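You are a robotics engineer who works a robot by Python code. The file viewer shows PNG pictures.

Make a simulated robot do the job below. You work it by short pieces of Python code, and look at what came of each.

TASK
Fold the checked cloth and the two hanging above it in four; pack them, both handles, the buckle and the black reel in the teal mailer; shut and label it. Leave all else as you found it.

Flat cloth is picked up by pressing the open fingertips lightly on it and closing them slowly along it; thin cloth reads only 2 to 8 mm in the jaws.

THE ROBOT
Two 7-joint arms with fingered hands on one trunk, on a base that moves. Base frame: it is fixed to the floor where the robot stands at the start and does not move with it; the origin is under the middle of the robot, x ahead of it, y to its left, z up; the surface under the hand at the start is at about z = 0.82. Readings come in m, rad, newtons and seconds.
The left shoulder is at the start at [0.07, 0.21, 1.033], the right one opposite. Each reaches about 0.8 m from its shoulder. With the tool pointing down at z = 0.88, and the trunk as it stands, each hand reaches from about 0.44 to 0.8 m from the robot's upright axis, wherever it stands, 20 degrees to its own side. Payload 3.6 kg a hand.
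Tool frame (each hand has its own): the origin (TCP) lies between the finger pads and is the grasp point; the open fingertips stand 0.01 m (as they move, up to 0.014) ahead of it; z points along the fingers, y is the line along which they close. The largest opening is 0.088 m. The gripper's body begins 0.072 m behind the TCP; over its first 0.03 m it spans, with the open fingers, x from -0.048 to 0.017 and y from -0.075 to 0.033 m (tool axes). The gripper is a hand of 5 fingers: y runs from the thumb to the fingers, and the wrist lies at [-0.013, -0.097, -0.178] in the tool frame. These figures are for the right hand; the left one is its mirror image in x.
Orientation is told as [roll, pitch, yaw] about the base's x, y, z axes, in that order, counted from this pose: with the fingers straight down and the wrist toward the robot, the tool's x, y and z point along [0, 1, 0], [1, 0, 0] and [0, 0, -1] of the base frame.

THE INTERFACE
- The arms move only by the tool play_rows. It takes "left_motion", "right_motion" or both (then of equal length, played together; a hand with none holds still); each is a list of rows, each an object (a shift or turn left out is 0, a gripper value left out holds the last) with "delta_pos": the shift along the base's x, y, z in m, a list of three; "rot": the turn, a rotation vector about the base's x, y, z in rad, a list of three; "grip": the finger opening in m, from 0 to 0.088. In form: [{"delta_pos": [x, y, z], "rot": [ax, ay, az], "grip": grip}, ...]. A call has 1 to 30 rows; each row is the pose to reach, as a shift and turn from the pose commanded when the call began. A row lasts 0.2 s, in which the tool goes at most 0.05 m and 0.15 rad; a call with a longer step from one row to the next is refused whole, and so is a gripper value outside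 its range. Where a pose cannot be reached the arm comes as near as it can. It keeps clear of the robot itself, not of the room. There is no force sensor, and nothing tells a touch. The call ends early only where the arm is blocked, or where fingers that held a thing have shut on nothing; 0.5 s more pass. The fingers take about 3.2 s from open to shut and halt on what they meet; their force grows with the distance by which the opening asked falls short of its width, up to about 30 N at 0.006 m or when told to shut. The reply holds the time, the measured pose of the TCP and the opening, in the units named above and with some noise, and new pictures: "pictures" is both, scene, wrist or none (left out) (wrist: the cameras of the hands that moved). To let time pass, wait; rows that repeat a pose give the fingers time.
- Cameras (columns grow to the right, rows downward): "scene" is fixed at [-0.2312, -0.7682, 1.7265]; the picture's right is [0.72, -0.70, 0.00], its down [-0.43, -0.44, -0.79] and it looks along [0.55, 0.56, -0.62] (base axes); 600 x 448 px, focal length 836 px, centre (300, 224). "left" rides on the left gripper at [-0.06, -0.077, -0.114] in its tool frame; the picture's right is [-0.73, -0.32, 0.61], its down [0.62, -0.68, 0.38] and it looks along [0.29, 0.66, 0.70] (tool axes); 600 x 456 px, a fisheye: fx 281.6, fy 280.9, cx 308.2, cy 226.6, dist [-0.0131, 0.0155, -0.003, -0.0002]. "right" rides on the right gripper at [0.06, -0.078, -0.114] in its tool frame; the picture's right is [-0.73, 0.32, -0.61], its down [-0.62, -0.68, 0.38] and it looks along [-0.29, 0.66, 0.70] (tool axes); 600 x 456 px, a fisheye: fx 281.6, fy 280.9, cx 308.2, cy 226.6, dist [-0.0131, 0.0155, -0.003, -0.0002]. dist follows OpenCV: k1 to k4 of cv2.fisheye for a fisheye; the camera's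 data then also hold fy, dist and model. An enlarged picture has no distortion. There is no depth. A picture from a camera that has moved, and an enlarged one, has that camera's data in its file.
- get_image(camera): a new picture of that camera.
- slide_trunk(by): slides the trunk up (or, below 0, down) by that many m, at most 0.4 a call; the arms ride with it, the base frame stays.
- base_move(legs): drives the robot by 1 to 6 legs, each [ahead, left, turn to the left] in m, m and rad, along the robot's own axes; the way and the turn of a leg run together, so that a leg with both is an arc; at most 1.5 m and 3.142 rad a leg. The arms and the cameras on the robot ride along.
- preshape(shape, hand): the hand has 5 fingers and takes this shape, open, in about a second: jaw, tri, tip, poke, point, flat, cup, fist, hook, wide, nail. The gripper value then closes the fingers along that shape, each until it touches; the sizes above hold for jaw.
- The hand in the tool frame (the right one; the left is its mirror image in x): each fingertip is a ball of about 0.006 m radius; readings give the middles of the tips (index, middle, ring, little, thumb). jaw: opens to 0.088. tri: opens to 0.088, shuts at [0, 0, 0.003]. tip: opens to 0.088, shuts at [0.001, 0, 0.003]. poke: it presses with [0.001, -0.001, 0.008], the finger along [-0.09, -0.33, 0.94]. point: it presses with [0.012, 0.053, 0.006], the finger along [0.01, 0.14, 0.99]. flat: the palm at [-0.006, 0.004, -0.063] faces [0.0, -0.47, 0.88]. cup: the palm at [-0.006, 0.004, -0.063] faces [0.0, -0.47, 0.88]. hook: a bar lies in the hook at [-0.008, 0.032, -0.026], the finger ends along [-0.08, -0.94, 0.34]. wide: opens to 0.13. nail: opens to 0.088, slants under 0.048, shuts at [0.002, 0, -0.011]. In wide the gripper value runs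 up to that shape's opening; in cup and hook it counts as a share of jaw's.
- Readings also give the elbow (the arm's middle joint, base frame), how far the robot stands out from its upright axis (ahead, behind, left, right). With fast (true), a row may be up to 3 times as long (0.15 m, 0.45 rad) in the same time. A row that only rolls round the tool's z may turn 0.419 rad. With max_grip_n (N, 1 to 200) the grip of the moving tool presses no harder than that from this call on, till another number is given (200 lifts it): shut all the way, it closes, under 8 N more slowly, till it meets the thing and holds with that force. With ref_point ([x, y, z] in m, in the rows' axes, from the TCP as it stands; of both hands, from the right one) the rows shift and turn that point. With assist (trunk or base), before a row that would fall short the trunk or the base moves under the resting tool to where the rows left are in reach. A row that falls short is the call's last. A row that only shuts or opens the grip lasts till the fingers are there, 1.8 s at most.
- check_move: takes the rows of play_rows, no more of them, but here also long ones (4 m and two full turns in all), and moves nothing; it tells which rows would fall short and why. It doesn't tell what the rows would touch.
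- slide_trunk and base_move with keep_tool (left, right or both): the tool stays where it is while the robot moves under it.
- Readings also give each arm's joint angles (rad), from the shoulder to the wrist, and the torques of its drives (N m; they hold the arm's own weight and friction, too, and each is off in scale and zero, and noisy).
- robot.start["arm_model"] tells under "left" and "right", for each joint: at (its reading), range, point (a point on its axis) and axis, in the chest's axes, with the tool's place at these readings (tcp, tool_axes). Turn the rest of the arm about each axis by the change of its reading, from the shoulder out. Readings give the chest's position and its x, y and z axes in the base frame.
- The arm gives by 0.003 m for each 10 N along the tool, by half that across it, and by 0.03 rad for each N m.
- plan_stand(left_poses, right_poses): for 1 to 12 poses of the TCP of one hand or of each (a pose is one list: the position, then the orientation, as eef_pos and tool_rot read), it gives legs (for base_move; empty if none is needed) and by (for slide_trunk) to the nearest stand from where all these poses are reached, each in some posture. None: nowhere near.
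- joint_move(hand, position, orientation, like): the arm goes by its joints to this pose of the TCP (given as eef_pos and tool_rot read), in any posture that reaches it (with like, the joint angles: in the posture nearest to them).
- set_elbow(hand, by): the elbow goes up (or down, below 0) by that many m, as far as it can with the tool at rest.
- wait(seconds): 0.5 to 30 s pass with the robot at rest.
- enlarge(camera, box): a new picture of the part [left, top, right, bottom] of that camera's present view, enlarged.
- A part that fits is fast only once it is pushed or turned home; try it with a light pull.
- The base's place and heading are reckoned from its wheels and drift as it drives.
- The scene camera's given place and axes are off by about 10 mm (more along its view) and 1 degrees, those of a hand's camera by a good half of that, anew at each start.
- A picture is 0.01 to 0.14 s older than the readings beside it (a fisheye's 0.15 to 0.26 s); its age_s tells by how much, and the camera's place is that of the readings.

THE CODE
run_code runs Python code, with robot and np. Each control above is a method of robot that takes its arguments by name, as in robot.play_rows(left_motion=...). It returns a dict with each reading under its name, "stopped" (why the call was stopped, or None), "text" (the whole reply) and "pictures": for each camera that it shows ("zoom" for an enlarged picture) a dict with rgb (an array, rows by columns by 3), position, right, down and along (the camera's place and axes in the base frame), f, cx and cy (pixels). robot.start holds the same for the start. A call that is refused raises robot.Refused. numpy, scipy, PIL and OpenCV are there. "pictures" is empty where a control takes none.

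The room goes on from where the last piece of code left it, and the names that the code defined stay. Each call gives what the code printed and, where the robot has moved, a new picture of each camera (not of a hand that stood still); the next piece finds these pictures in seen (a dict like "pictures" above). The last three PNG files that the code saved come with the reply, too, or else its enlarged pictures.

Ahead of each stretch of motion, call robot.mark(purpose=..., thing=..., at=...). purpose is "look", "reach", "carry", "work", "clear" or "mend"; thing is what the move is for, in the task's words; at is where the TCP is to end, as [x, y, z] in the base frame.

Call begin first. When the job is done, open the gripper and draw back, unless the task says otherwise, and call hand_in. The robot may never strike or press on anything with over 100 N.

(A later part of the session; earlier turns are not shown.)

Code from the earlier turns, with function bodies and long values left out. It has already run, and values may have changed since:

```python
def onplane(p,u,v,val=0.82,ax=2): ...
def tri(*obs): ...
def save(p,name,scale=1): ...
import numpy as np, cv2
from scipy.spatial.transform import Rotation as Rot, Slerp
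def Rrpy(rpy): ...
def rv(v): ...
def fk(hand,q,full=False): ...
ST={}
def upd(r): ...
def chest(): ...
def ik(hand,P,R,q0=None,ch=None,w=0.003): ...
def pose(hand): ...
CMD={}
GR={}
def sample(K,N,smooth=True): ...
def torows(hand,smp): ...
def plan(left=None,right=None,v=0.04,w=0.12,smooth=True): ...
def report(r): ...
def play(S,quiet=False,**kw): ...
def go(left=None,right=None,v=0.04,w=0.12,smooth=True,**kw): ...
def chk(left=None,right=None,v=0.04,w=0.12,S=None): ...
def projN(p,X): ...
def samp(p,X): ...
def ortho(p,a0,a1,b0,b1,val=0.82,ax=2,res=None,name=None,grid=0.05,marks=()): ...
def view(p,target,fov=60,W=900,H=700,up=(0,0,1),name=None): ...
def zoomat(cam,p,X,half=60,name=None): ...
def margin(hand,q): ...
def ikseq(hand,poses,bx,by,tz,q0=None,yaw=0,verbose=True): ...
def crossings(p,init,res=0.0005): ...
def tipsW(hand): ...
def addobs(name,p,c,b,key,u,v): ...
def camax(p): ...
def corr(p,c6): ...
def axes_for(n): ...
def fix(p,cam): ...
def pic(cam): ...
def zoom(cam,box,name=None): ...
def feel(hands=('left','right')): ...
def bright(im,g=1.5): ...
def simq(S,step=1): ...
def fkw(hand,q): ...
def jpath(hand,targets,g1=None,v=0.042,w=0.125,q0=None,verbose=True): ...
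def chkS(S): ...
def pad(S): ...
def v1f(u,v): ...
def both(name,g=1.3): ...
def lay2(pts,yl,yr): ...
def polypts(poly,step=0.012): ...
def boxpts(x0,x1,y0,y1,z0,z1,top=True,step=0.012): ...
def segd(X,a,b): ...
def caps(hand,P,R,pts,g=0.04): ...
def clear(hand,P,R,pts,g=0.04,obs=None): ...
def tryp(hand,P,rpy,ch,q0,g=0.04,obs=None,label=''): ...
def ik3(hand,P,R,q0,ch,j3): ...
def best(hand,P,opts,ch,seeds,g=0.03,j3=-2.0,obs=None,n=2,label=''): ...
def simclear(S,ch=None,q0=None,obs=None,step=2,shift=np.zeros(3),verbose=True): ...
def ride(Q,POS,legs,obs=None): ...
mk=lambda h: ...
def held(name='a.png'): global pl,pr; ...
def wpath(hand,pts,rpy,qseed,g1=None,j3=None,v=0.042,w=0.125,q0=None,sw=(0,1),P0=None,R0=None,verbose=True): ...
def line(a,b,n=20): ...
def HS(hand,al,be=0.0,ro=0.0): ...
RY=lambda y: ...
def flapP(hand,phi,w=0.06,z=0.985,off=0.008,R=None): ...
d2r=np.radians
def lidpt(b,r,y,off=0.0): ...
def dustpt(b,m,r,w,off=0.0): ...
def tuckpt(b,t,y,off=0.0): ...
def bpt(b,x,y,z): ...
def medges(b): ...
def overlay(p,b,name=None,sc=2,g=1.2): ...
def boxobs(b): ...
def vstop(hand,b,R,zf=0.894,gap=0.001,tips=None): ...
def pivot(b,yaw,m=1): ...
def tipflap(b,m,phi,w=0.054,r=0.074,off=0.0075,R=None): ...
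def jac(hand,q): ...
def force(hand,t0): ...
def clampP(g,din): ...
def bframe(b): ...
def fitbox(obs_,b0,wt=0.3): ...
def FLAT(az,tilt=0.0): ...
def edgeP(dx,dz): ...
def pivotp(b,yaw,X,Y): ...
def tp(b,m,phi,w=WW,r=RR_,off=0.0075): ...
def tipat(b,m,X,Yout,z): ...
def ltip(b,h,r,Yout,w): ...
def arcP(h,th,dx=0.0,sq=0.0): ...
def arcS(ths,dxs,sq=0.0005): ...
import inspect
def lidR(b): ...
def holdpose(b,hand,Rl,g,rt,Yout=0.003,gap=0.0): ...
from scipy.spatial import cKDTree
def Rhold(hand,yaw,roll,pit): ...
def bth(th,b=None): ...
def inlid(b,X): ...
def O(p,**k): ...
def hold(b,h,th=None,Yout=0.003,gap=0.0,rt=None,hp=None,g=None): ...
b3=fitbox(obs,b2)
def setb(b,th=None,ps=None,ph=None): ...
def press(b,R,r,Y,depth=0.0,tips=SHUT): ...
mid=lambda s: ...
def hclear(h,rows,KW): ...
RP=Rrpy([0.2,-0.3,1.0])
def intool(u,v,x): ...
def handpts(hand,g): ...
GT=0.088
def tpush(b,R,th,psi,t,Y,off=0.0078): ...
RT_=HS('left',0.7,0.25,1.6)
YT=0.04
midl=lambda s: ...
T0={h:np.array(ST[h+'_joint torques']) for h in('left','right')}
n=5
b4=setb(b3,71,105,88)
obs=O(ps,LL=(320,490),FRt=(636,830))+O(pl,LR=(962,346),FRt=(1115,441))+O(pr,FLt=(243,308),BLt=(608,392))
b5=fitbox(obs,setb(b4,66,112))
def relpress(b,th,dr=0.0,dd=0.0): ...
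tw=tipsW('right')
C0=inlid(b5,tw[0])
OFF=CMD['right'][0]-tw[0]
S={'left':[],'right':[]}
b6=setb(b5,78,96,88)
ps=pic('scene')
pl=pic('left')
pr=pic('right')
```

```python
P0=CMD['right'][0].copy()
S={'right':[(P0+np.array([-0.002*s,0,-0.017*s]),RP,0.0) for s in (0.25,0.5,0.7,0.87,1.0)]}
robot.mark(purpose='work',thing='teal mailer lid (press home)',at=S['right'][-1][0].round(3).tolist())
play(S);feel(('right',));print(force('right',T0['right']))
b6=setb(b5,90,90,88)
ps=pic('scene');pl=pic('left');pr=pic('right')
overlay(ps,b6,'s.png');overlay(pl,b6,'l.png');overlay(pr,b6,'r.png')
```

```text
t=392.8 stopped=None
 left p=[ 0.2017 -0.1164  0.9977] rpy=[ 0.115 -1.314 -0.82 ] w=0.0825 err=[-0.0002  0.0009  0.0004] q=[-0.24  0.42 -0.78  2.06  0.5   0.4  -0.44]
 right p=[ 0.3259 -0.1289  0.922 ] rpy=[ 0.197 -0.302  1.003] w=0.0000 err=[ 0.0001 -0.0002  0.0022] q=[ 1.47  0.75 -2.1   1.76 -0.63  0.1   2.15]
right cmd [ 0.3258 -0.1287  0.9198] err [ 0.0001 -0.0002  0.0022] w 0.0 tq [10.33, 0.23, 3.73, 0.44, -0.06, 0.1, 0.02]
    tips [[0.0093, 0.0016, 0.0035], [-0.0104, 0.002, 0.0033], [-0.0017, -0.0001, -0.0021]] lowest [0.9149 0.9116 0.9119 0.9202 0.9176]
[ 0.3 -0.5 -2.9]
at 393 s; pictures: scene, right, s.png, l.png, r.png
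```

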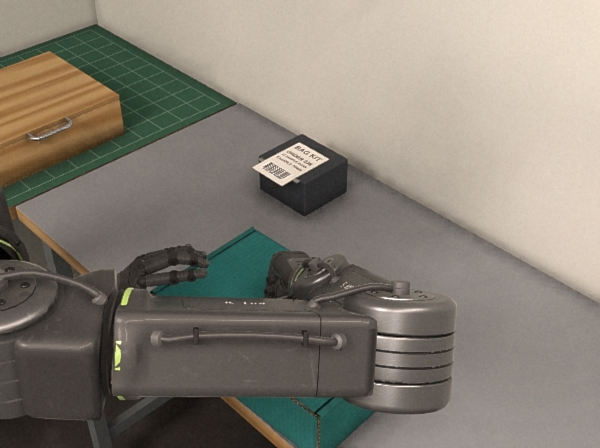

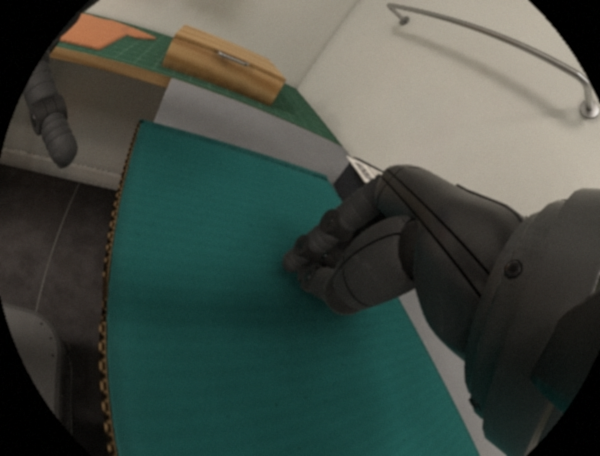

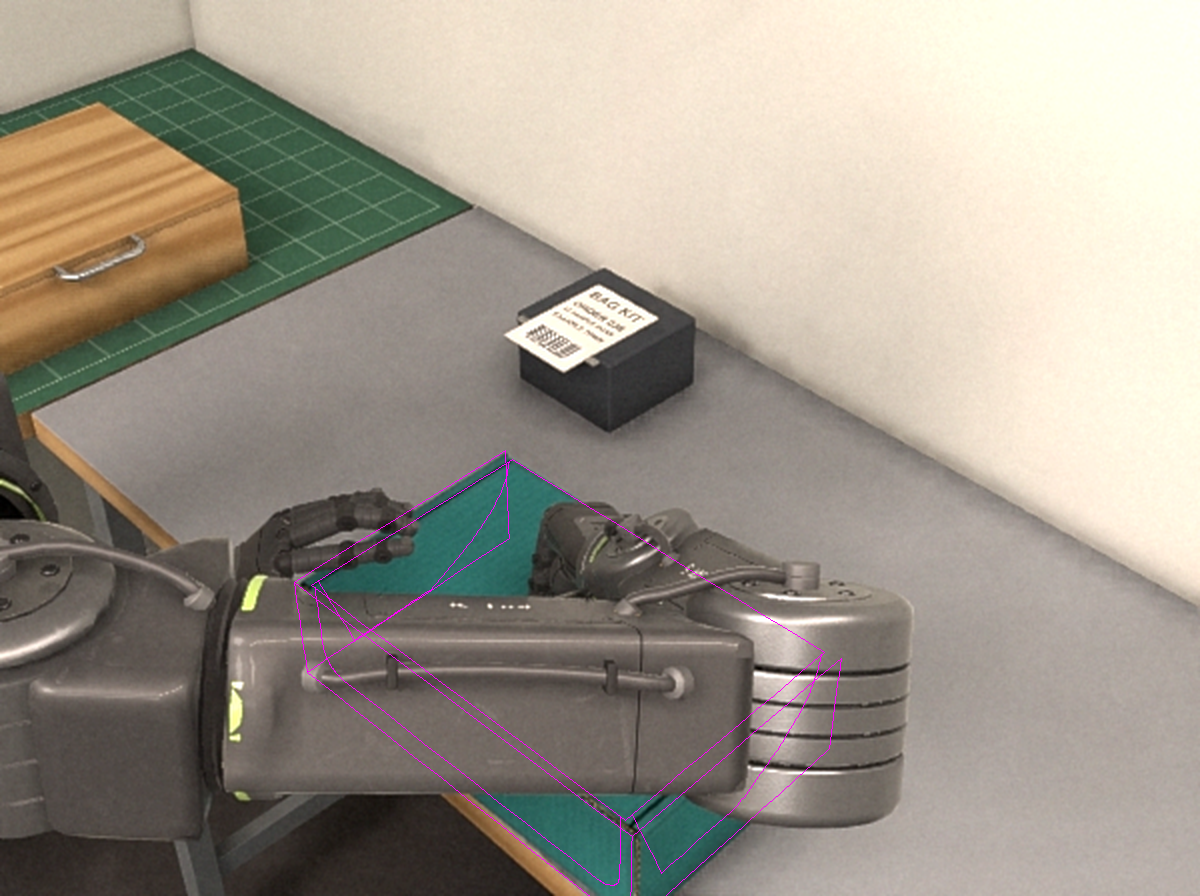

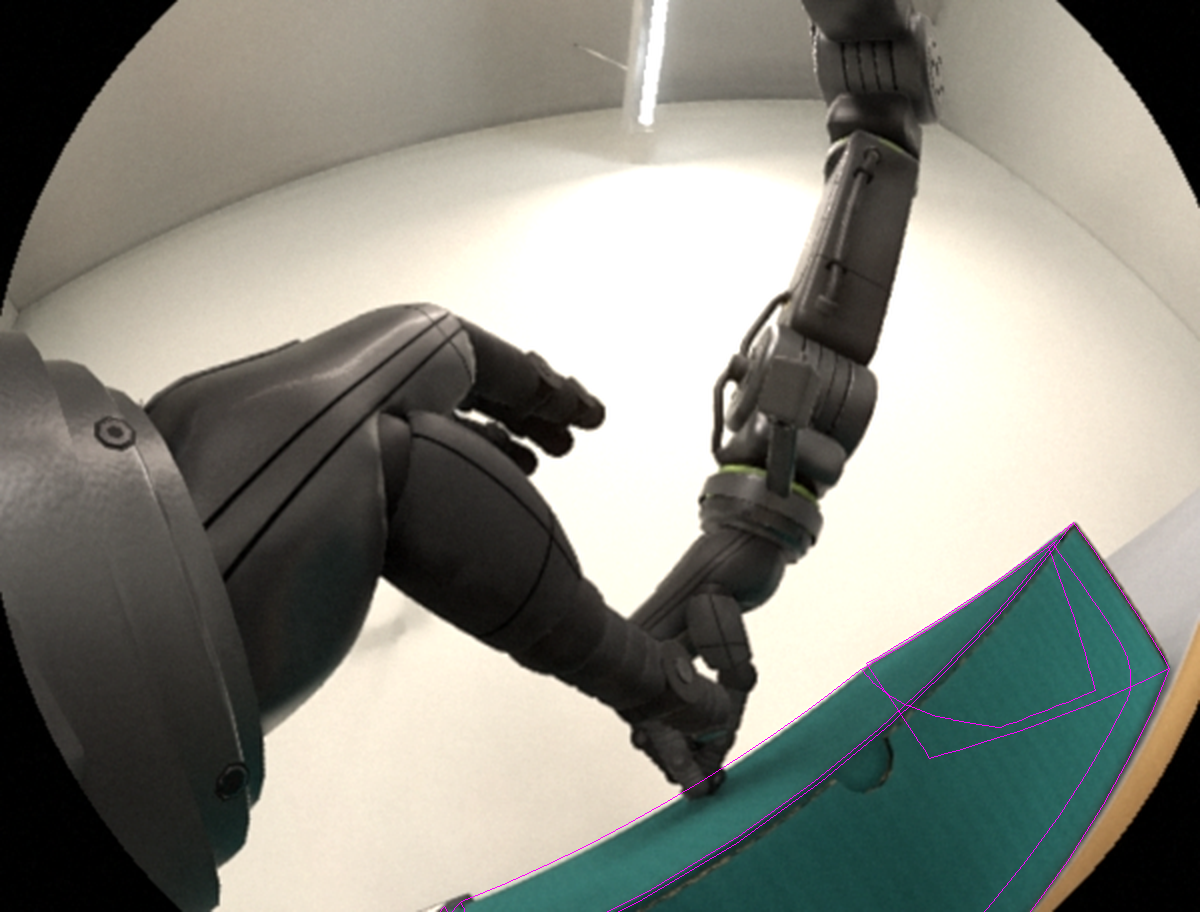

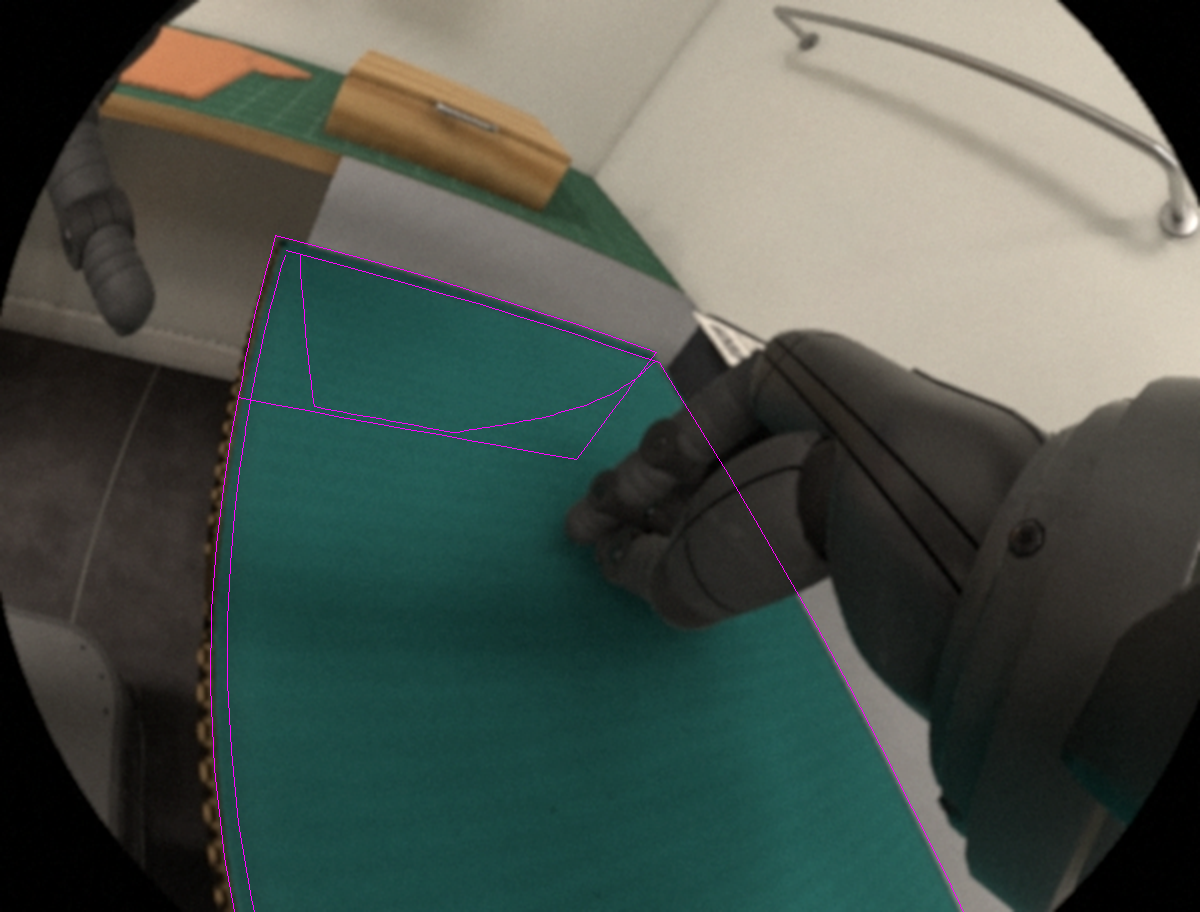

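```python
P0=CMD['right'][0].copy()
S={'right':[(P0+np.array(d),RP,0.0) for d in ([0,0,-0.002],[0.002,0,-0.003],[0.009,0,-0.003],[0.017,0,-0.003],[0.025,0,-0.003],[0.027,0,-0.003])]}
robot.mark(purpose='work',thing='teal mailer (seat lid, slide back from the table edge)',at=S['right'][-1][0].round(3).tolist())
play(S);feel(('right',));print(force('right',T0['right']))
pl=pic('left');pr=pic('right');b7=b6.copy();b7[0]+=0.025
overlay(pl,b7,'l.png');overlay(pr,b7,'r.png')
```

```text
t=394.6 stopped=None
 left p=[ 0.2014 -0.1166  0.9978] rpy=[ 0.117 -1.314 -0.82 ] w=0.0825 err=[-0.0005  0.0007  0.0005] q=[-0.23  0.42 -0.78  2.05  0.5   0.4  -0.44]
 right p=[ 0.3513 -0.1291  0.9193] rpy=[ 0.199 -0.302  1.003] w=0.0000 err=[-0.0015 -0.0004  0.0025] q=[ 1.42  0.71 -2.02  1.64 -0.61  0.18  2.12]
right cmd [ 0.3528 -0.1287  0.9168] err [-0.0015 -0.0004  0.0025] w 0.0 tq [11.79, 1.02, 3.73, -0.77, -0.21, -0.68, -0.04]
    tips [[0.0079, -0.0001, 0.0024], [-0.0085, 0.0009, 0.002], [-0.0008, -0.0006, -0.0012]] lowest [0.9125 0.9101 0.9088 0.9174 0.9141]
[ 4.1 -0.8 -3.6]
at 395 s; pictures: scene, right, l.png, r.png
```

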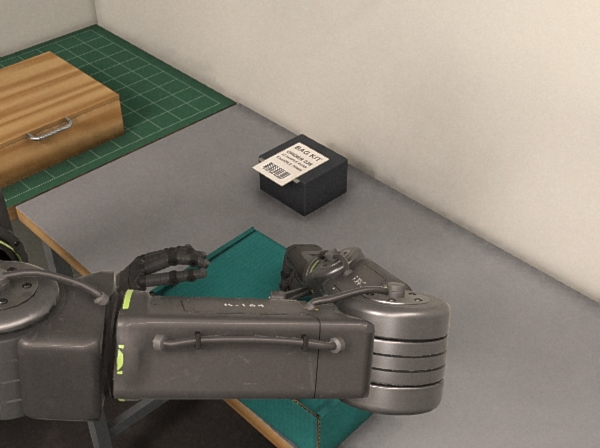

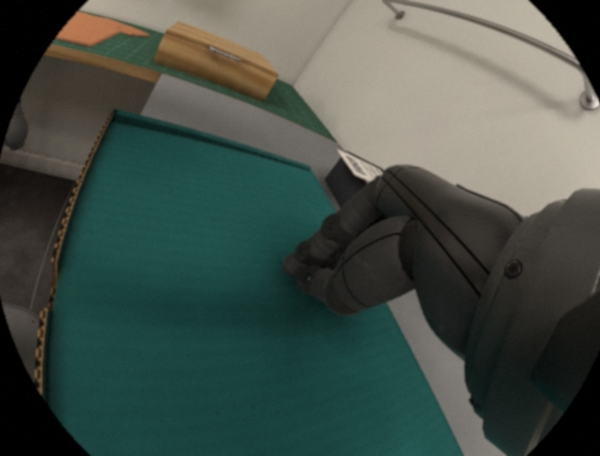

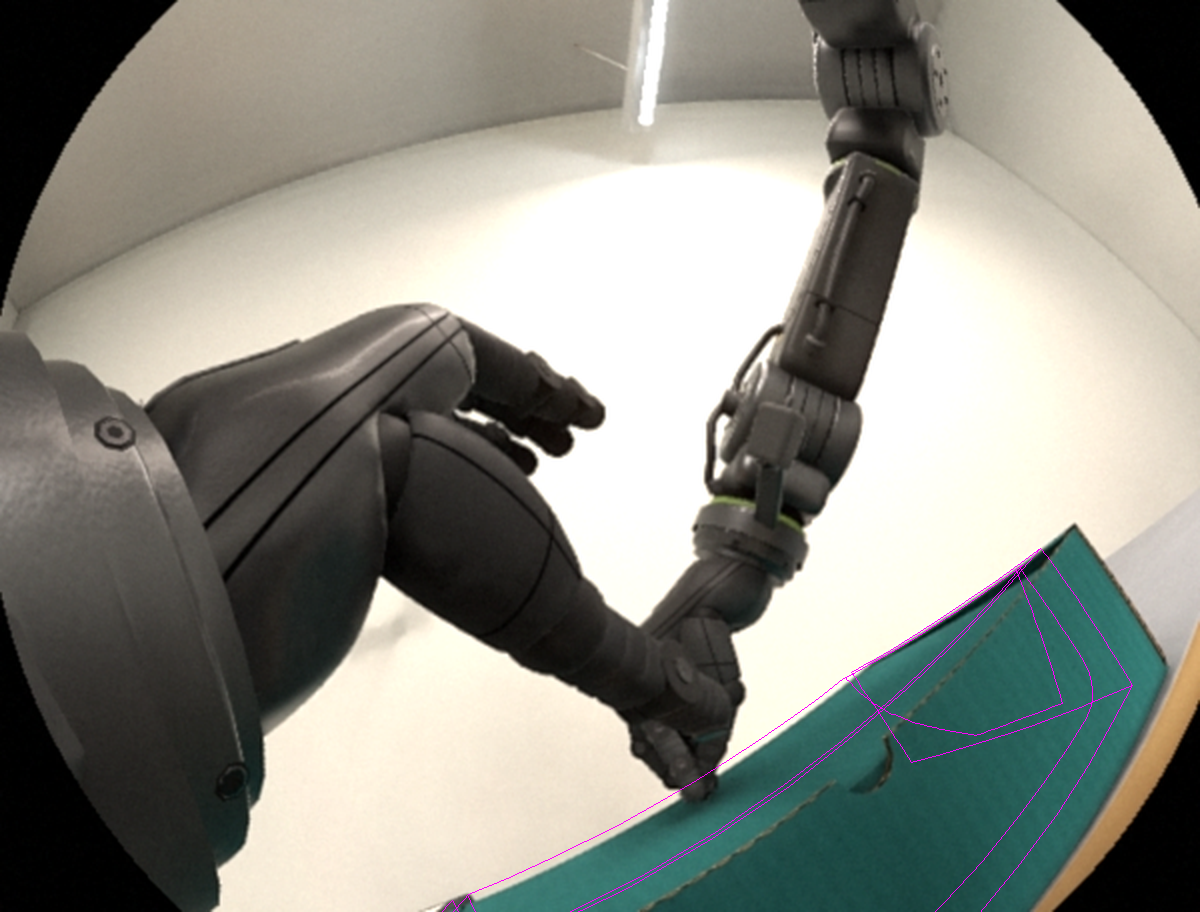

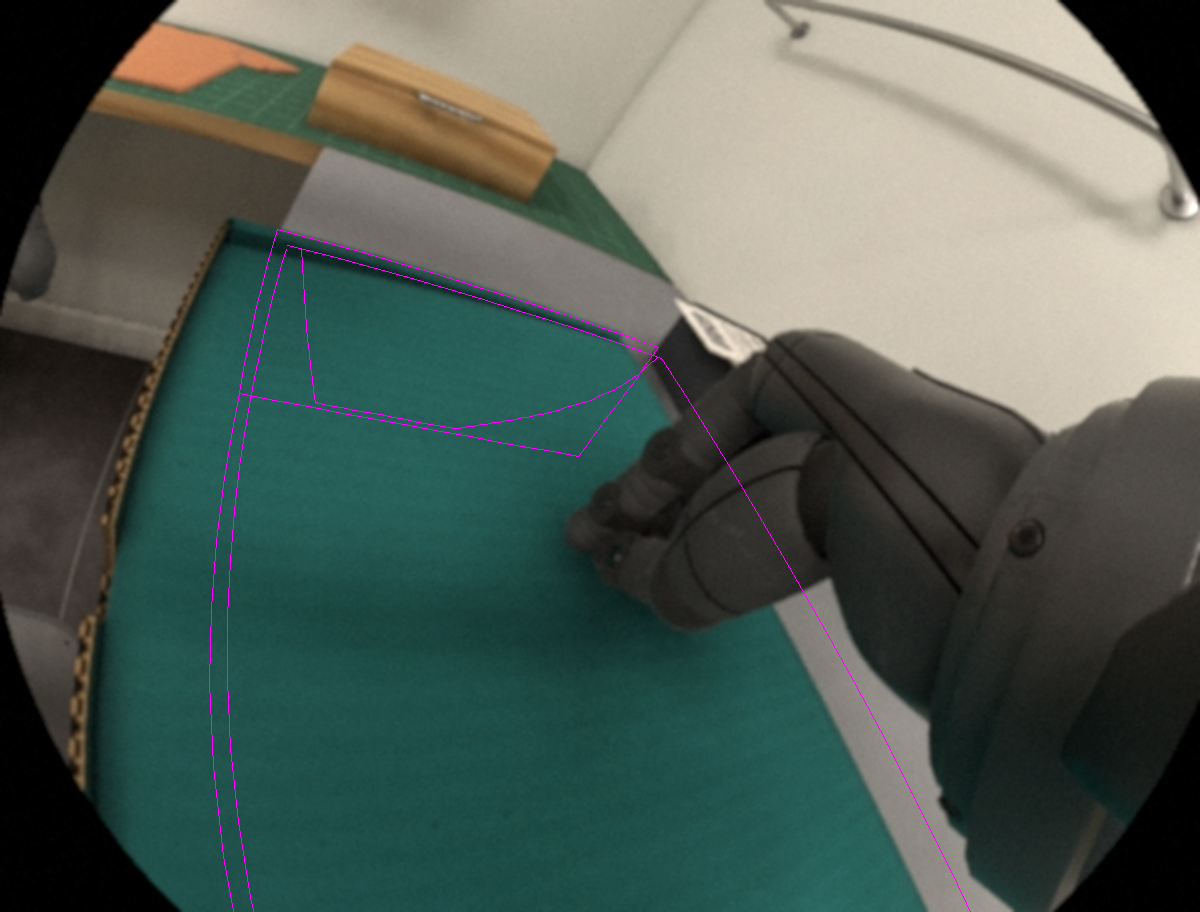

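```python
P0=CMD['right'][0].copy()
S={'right':[(P0+np.array(d),RP,0.0) for d in ([0,0,0.004],[0,-0.001,0.009],[0,-0.006,0.018],[0,-0.018,0.03])]}
robot.mark(purpose='clear',thing='teal mailer lid',at=S['right'][-1][0].round(3).tolist())
play(S)
pl=pic('left');pr=pic('right')
overlay(pl,b6,'l.png');overlay(pr,b6,'r.png')
```

```text
t=396.1 stopped=None
 left p=[ 0.2016 -0.1164  0.998 ] rpy=[ 0.115 -1.313 -0.82 ] w=0.0825 err=[-0.0003  0.0009  0.0007] q=[-0.24  0.42 -0.78  2.06  0.5   0.4  -0.44]
 right p=[ 0.3528 -0.1476  0.9468] rpy=[ 0.201 -0.3    1.004] w=0.0000 err=[-0.     -0.0009  0.    ] q=[ 1.51  0.78 -2.06  1.7  -0.6   0.22  2.15]
at 396 s; pictures: scene, right, l.png, r.png
```

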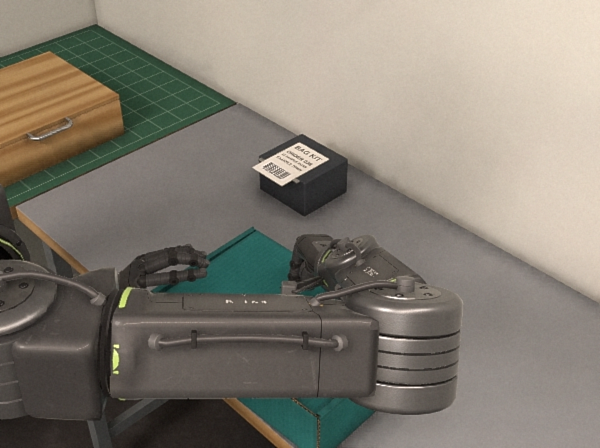

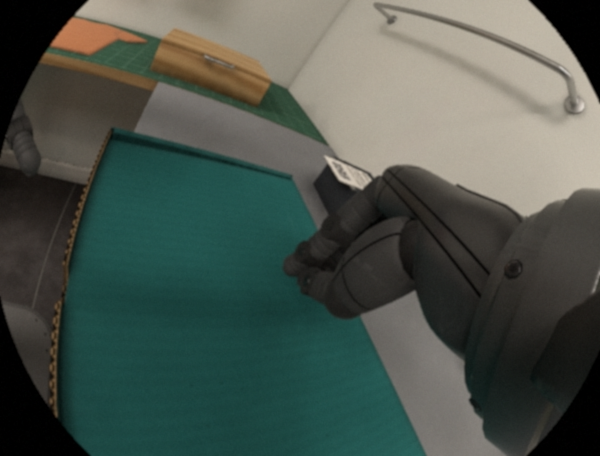

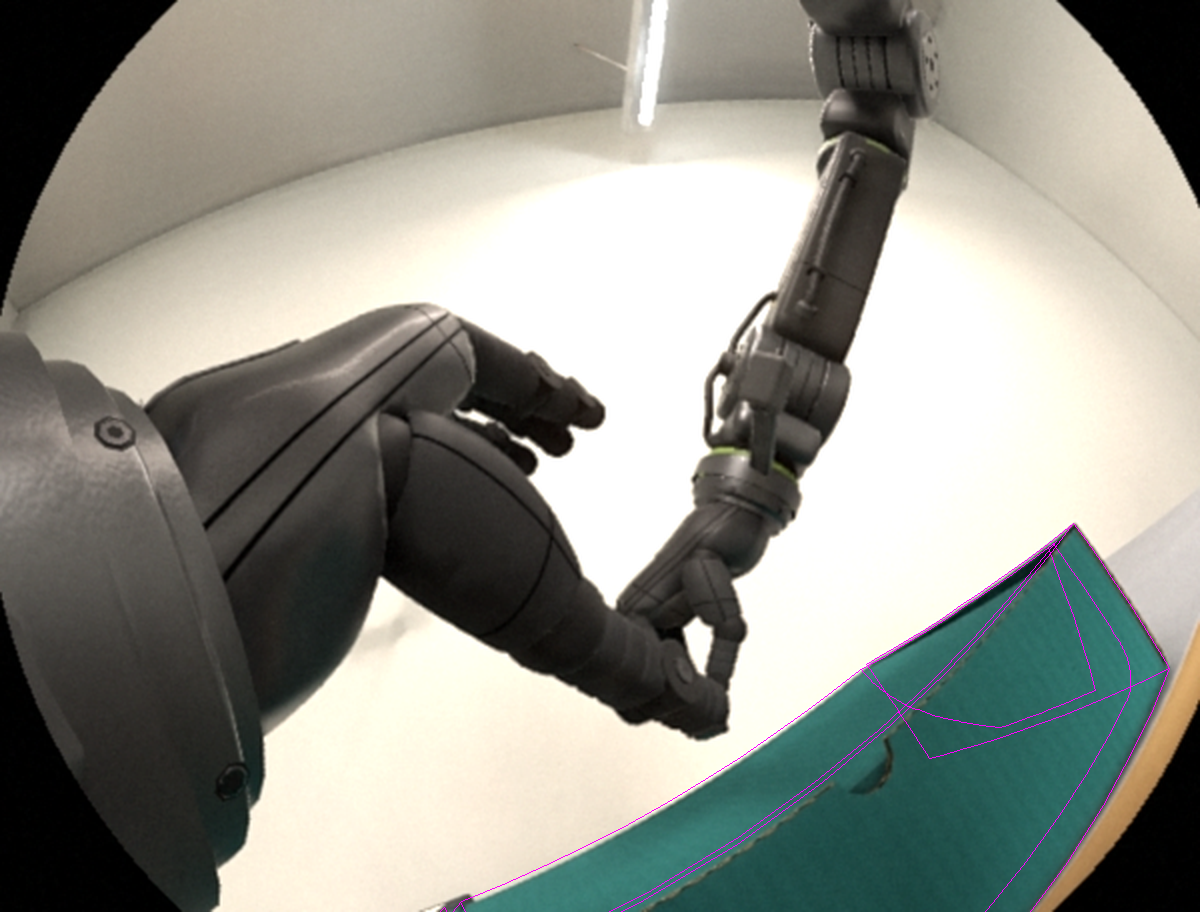

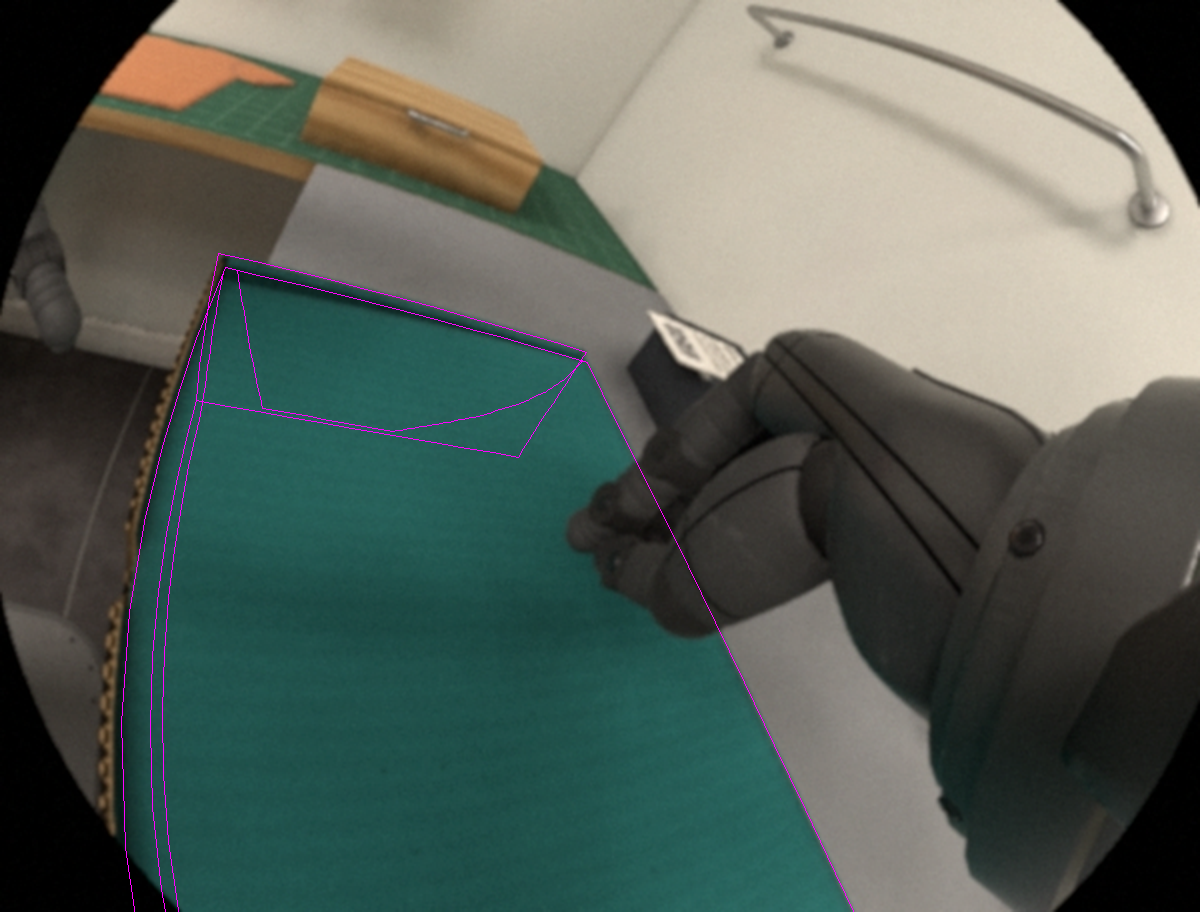

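```python
for n in ['B0','B1','B2','B3','B4']:
    if n in globals(): print(n,np.round(globals()[n],3))
z1=zoom('scene',(235,115,365,225),'z1.png');z2=zoom('right',(300,140,390,215),'z2.png')
print(z1['rgb'].shape,z2['rgb'].shape)
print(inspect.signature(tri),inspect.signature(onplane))
```

```text
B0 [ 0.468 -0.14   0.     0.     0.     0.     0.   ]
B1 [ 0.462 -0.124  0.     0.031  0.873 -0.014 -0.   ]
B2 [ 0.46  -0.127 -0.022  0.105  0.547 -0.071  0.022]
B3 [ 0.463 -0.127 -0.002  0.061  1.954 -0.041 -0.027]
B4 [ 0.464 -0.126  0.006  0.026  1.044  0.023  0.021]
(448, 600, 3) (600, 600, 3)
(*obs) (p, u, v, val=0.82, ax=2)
at 396 s; pictures: z1.png, z2.png
```

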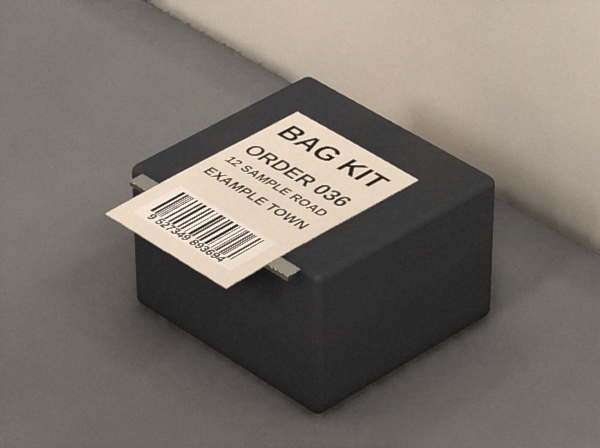

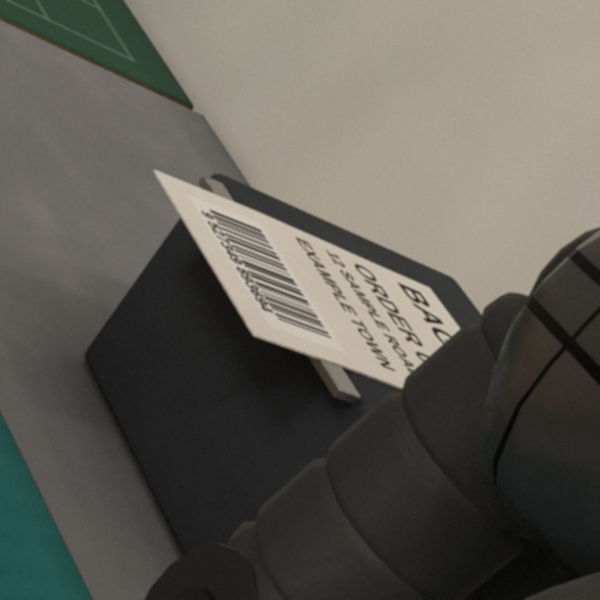

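```python
for n,a,b_ in(('FL',(105,213),(153,169)),('FR',(225,290),(252,337)),('plR',(288,278),(340,396)),('plL',(132,181),(201,181))):
    print(n,tri((z1,*a),(z2,*b_)))
for n,a in(('BL',(297,111)),('BR',(419,179))): print(n,onplane(z1,*a,0.9))
ch=chest()
for nm_,P,R in(('label',(0.552,0.129,0.9),HS('left',0.05,0.45,1.57)),('label',(0.552,0.129,0.9),HS('left',0.05,0.55,1.57)),('place',(0.315,-0.137,0.925),HS('left',0.05,0.75,1.57)),('place',(0.315,-0.12,0.925),HS('left',0.05,0.6,1.57)),('push',(0.25,-0.13,0.93),RT_)):
    q,e,a=ik('left',np.array(P),R,np.array(ST['left_joint angles']),ch);print(nm_,q.round(2),round(e,4),round(a,3),(fk('left',q,True)[2]@ch[1].T+ch[0])[[3,5]].round(2).tolist())
    print('   ',robot.check_move(left_motion=torows('left',[(np.array(P),R,0.05)]))['text'].split('\n')[0])
```

```text
FL (array([0.5378, 0.1637, 0.898 ]), [0.0003, 0.0003])
FR (array([0.5379, 0.0879, 0.8972]), [0.0005, 0.0005])
plR (array([0.5648, 0.0781, 0.8954]), [0.0003, 0.0003])
plL (array([0.5646, 0.1776, 0.8953]), [0.0008, 0.0008])
BL [0.6513 0.1638 0.9   ]
BR [0.6525 0.0882 0.9   ]
label [ 0.49  0.23 -0.46  0.86  0.71  0.53 -0.28] 0.0001 0.0 [[0.08, 0.19, 1.0], [0.35, 0.15, 0.89]]
    every row is in reach
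label [ 0.45  0.21 -0.35  0.98  0.74  0.33 -0.39] 0.0001 0.0 [[0.07, 0.19, 1.0], [0.35, 0.15, 0.91]]
    every row is in reach
place [-0.3  -0.36 -0.52  1.74  1.54  0.41 -1.99] 0.0002 0.002 [[-0.14, 0.02, 0.98], [0.12, -0.11, 0.97]]
    every row is in reach
place [-0.34 -0.36 -0.44  1.7   0.84  0.33 -1.3 ] 0.0001 0.001 [[-0.15, 0.02, 0.98], [0.11, -0.1, 0.95]]
    every row is in reach
push [-0.04  0.35 -0.87  1.68  0.46  0.6  -0.31] 0.0 0.0 [[-0.07, 0.22, 0.96], [0.11, 0.01, 0.88]]
    every row is in reach
at 396 s; pictures: scene
```

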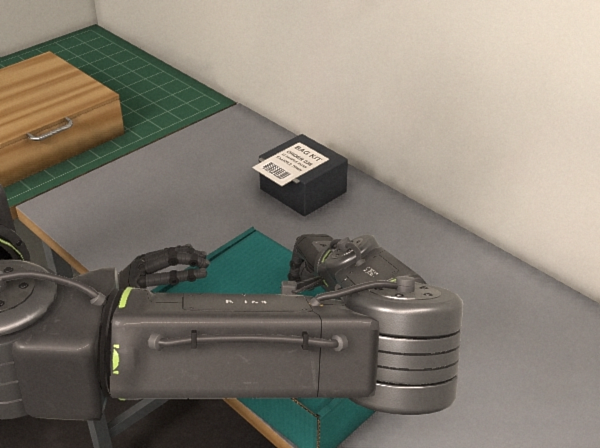

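```python
def thumbat(X,R=None): return np.array(X)-(RT_ if R is None else R)@np.array([0,-0.05,0.002])
Wl=[(thumbat(bpt(b6,-0.2045-0.022,0.028,0.905)),RT_,GT,2),(thumbat(bpt(b6,-0.2045-0.009,0.022,0.882)),RT_,GT,2),(thumbat(bpt(b6,-0.2045-0.0065,0.022,0.88)+[0.034,0,0]),RT_,GT,5)]
RS=Rrpy([0.25,-0.35,0.9])
Wr=[(np.array([0.385,-0.245,0.965]),RS,0.0,4),(np.array([0.385,-0.245,0.965]),RS,0.0,5)]
S=plan(left=Wl,right=Wr);chkS(S)
ob=boxobs(b6);KW={k:cKDTree(ob[k]) for k in('lid','box')};hclear('left',S['left'][:4],KW)
robot.mark(purpose='work',thing='teal mailer (push back from the table edge)',at=S['left'][-1][0].round(3).tolist())
play(S)
b7=b6.copy();b7[0]+=0.034;b7[2]=d2r(1.5)
ps=pic('scene');pl=pic('left');pr=pic('right')
overlay(ps,b7,'s.png');overlay(pl,b7,'l.png');overlay(pr,b7,'r.png')
```

```text
9 rows; every row is in reach
0 [ 0.203 -0.124  0.973] 0.088 {}
1 [ 0.206 -0.129  0.954] 0.088 {'box': (0.016, 'th')}
2 [ 0.212 -0.133  0.939] 0.088 {'box': (0.01, 'th')}
3 [ 0.219 -0.134  0.931] 0.088 {'box': (0.006, 'th')}
t=399.1 stopped=None
 left p=[ 0.2552 -0.133   0.9292] rpy=[ 0.112 -1.312 -0.817] w=0.0815 err=[-0.0005  0.0013  0.0003] q=[-0.02  0.35 -0.88  1.67  0.49  0.6  -0.33]
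 right p=[ 0.3848 -0.2451  0.9652] rpy=[ 0.25  -0.347  0.906] w=0.0017 err=[-0.0002 -0.0001  0.0002] q=[ 1.39  0.97 -1.85  1.55 -0.48  0.48  1.97]
at 400 s; pictures: scene, right, left, s.png, l.png, r.png
```

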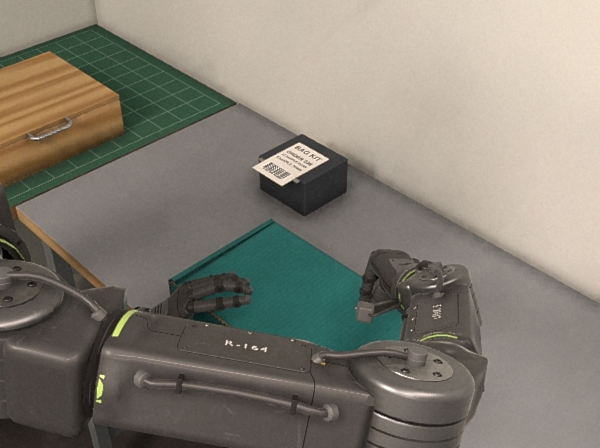

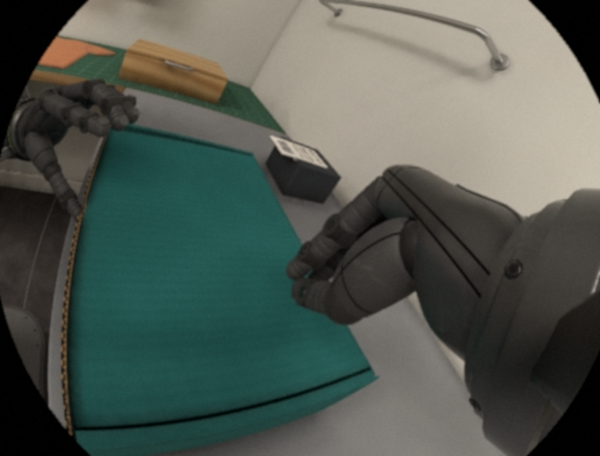

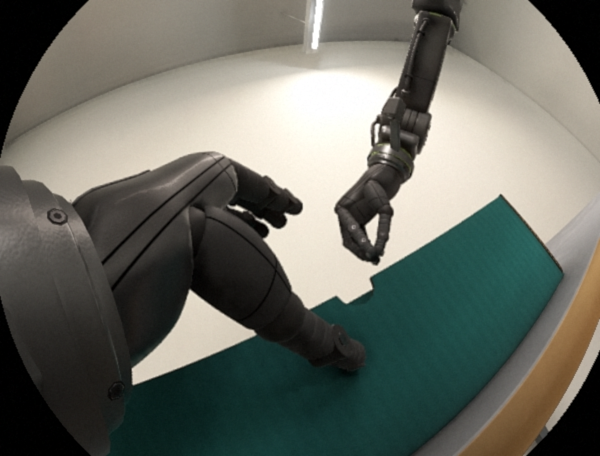

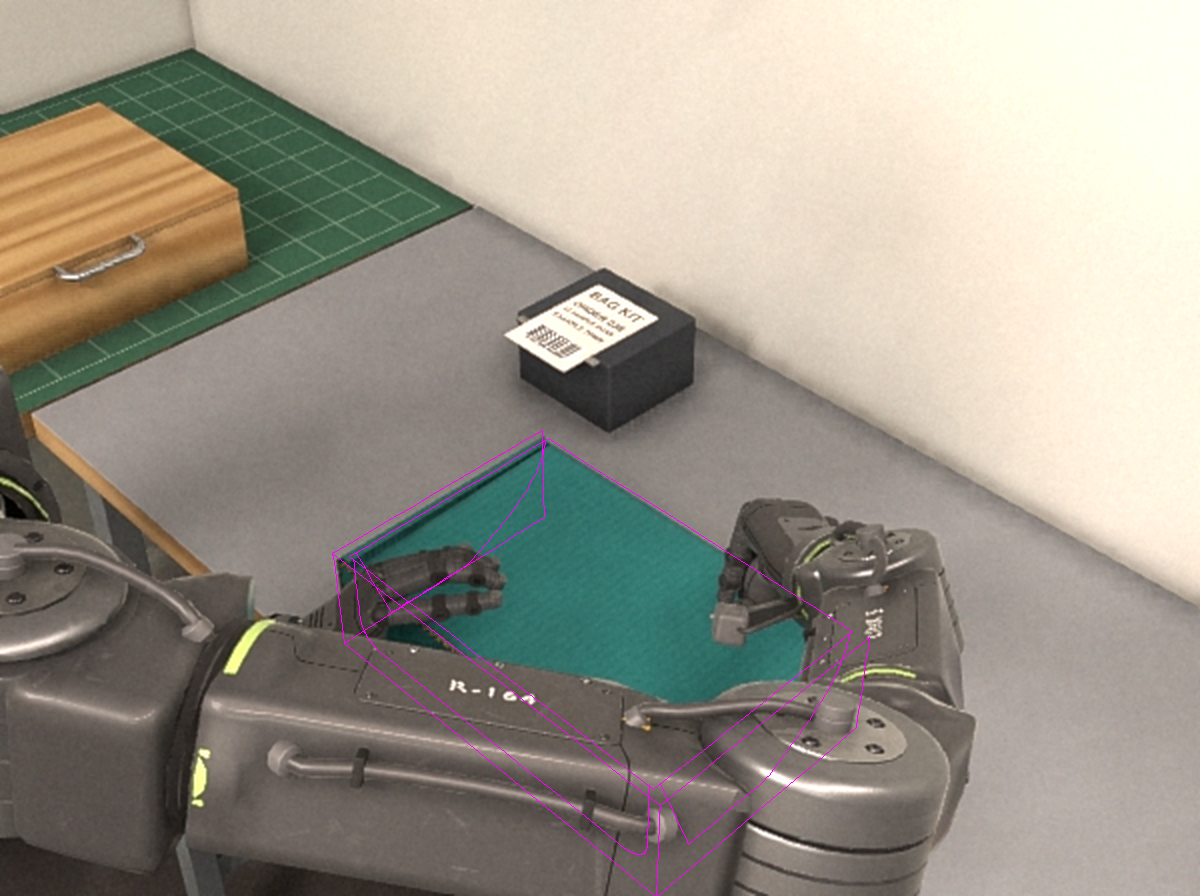

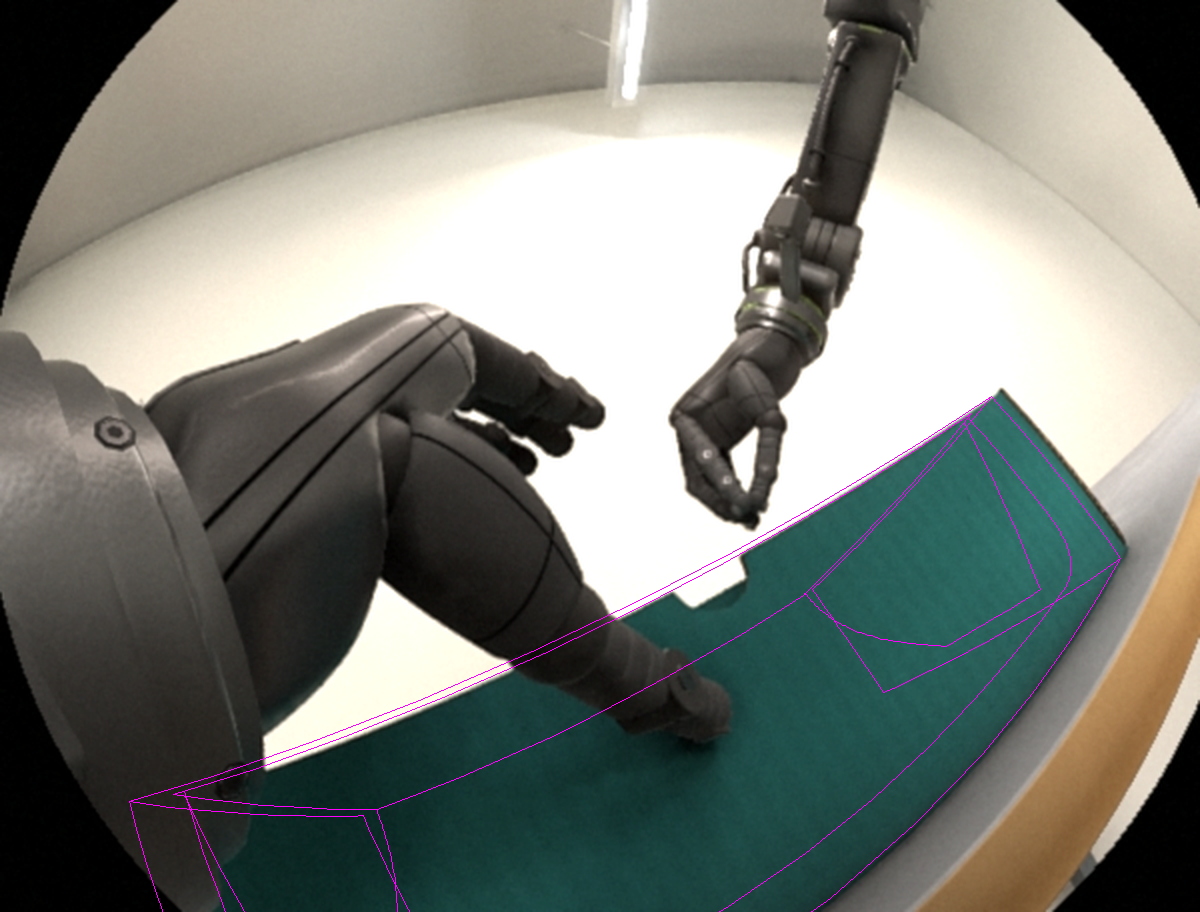

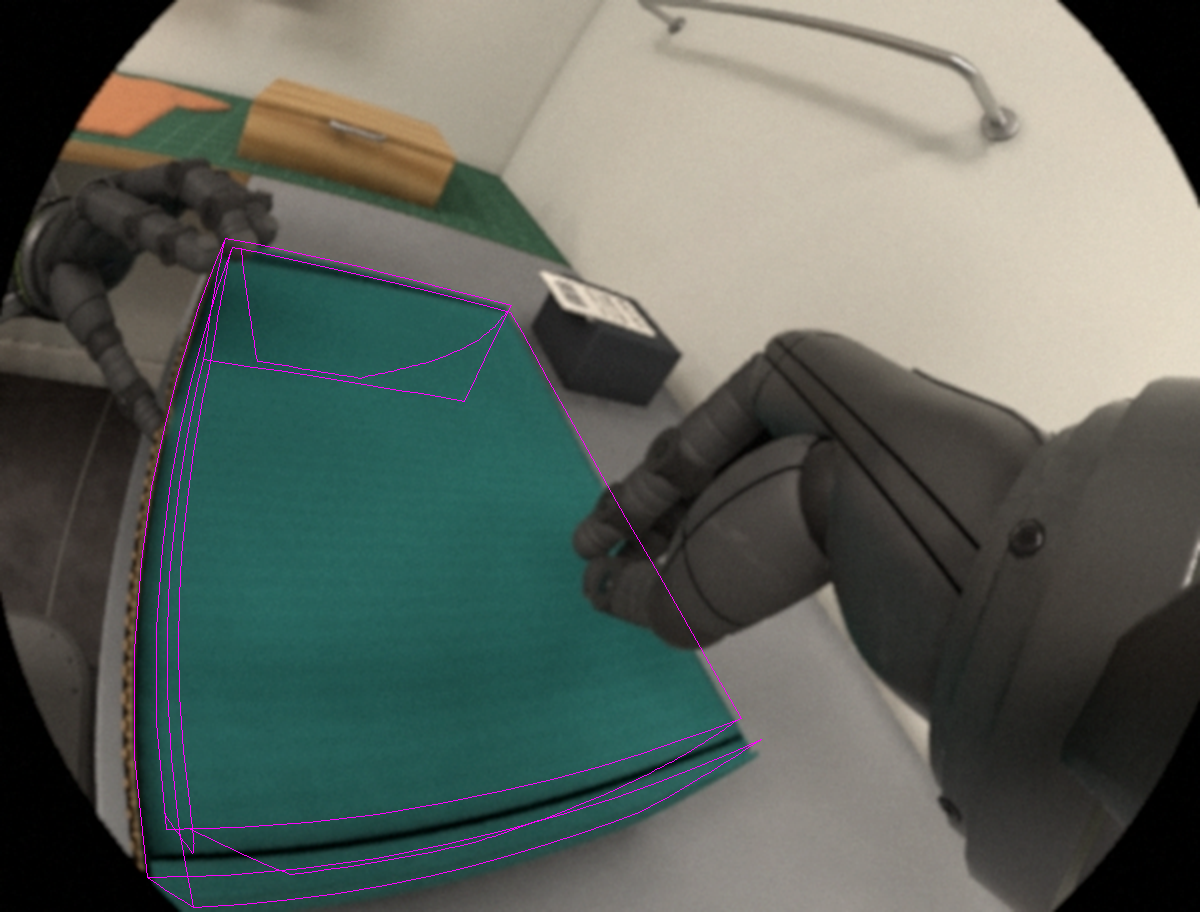

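```python
b7=fitbox(O(pr,FLt=(226,240),BLt=(510,308),BRt=(758,755))+O(pl,FRt=(1002,389),FRb=(1127,547))+O(ps,BLt=(543,437),FLt=(337,560)),b7);b7[3]=d2r(92)
RLB=HS('left',0.04,0.5,1.57);print(RLB.round(2))
PL=np.array([0.551,0.126,0.8978])-RLB@np.array([0.002,0,0.003]);print(PL)
R0=CMD['left'][1];midl=lambda s:rv(s*Rot.from_matrix(RLB@R0.T).as_rotvec())@R0
Wl=[(np.array([0.238,-0.115,0.945]),midl(0.03),0.083,2),(np.array([0.25,-0.04,0.975]),midl(0.25),0.073,2),(np.array([0.32,0.06,0.972]),midl(0.65),0.058,3),(np.array([0.42,0.118,0.935]),midl(0.95),0.043,3),(PL+[-0.055,0,0.006],RLB,0.03,3)]
S=plan(left=Wl);chkS(S);ob=boxobs(b7);simclear(S,obs={'box':ob['box'],'disp':ob['disp']})
KW={k:cKDTree(ob[k]) for k in('lid','box','disp')};hclear('left',S['left']+[(PL,RLB,0.03),(PL,RLB,0.0)],KW)
```

```text
box [ 0.4577 -0.1425] yaw 1.0 lid 90.0 dustR 88.0 dustL 88.0 tuck 90.0  [('FLt', 2.3), ('BLt', 1.4), ('BRt', 1.5), ('FRt', 1.2), ('FRb', 2.0), ('BLt', 1.6), ('FLt', 1.5)]
[[ 0.04  0.48  0.88]
 [ 1.   -0.02 -0.04]
 [-0.    0.88 -0.48]]
[0.5483 0.1241 0.8992]
13 rows; every row is in reach
left maxerr 0.000 minmargin 0.47 q [ 0.21  0.2  -0.24  1.28  0.72  0.3  -0.48] el [0.01 0.19 0.97] {'box': (0.007, 'thumb', 0), 'disp': (0.031, 'fing', 12)}
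0 [ 0.243 -0.128  0.935] 0.085 {'box': (0.011, 'th')}
1 [ 0.238 -0.115  0.945] 0.083 {'box': (0.017, 'th')}
2 [ 0.242 -0.083  0.963] 0.078 {'box': (0.014, 'th')}
3 [ 0.25  -0.04   0.975] 0.073 {'box': (0.019, 'th')}
4 [ 0.266 -0.004  0.975] 0.068 {'box': (0.019, 'th')}
5 [0.292 0.031 0.974] 0.063 {}
6 [0.32  0.06  0.972] 0.058 {}
7 [0.352 0.085 0.964] 0.053 {}
8 [0.388 0.107 0.949] 0.048 {}
9 [0.42  0.118 0.935] 0.043 {}
10 [0.447 0.121 0.924] 0.039 {}
11 [0.472 0.123 0.914] 0.034 {}
12 [0.493 0.124 0.905] 0.03 {}
13 [0.548 0.124 0.899] 0.03 {'disp': (0.005, 'th')}
14 [0.548 0.124 0.899] 0.0 {'disp': (-0.004, 'th')}
at 400 s; pictures: scene
```

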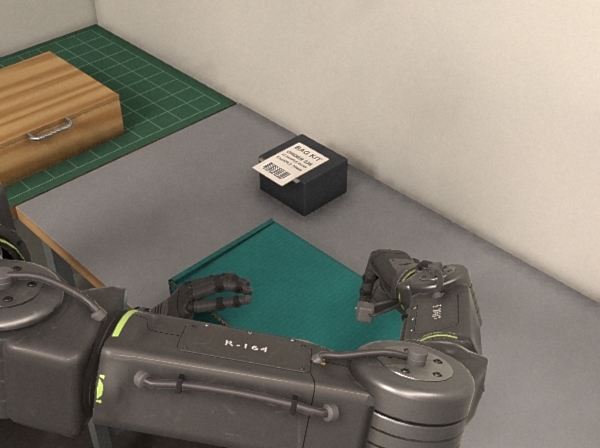

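```python
Wl[1]=(np.array([0.247,-0.04,0.982]),midl(0.25),0.073,2);Wl[2]=(np.array([0.32,0.06,0.977]),midl(0.65),0.058,3)
robot.mark(purpose='reach',thing='label',at=PL.round(3).tolist())
upd(robot.preshape(shape='tri',hand='left'));GR['left']=0.088
S=plan(left=Wl);play(S,max_grip_n=6);feel(('left',));print(np.array(ST['left_fingertips']))
pl=pic('left');save(pl,'l.png')
zoomat('left',pl,np.array([0.55,0.126,0.898]),110,'z1.png')
pr=pic('right');z2=zoomat('right',pr,np.array([0.53,0.126,0.898]),55,'z2.png')
```

```text
t=403.7 stopped=None
 left p=[0.4929 0.1253 0.9058] rpy=[ 0.007 -1.072 -0.051] w=0.0291 err=[-0.0004  0.0012  0.0006] q=[ 0.2   0.22 -0.25  1.3   0.76  0.3  -0.51]
 right p=[ 0.3848 -0.2446  0.9651] rpy=[ 0.25  -0.347  0.906] w=0.0013 err=[-0.0002  0.0004  0.0001] q=[ 1.4   0.97 -1.85  1.56 -0.48  0.48  1.97]
left cmd [0.4933 0.1241 0.9052] err [-0.0004  0.0012  0.0006] w 0.0291 tq [10.42, 3.31, 1.18, 9.13, -0.11, 0.47, 0.41]
    tips [[-0.0068, 0.0199, 0.003], [0.0077, 0.02, 0.0029], [0.0001, -0.0218, 0.0041]] lowest [0.9158 0.916  0.9171 0.9192 0.8787]
[[-0.0068  0.0199  0.003 ]
 [ 0.0077  0.02    0.0029]
 [ 0.0219 -0.0064 -0.0477]
 [ 0.0299 -0.0064 -0.0521]
 [ 0.0001 -0.0218  0.0041]]
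at 404 s; pictures: scene, left, l.png, z1.png, z2.png
```

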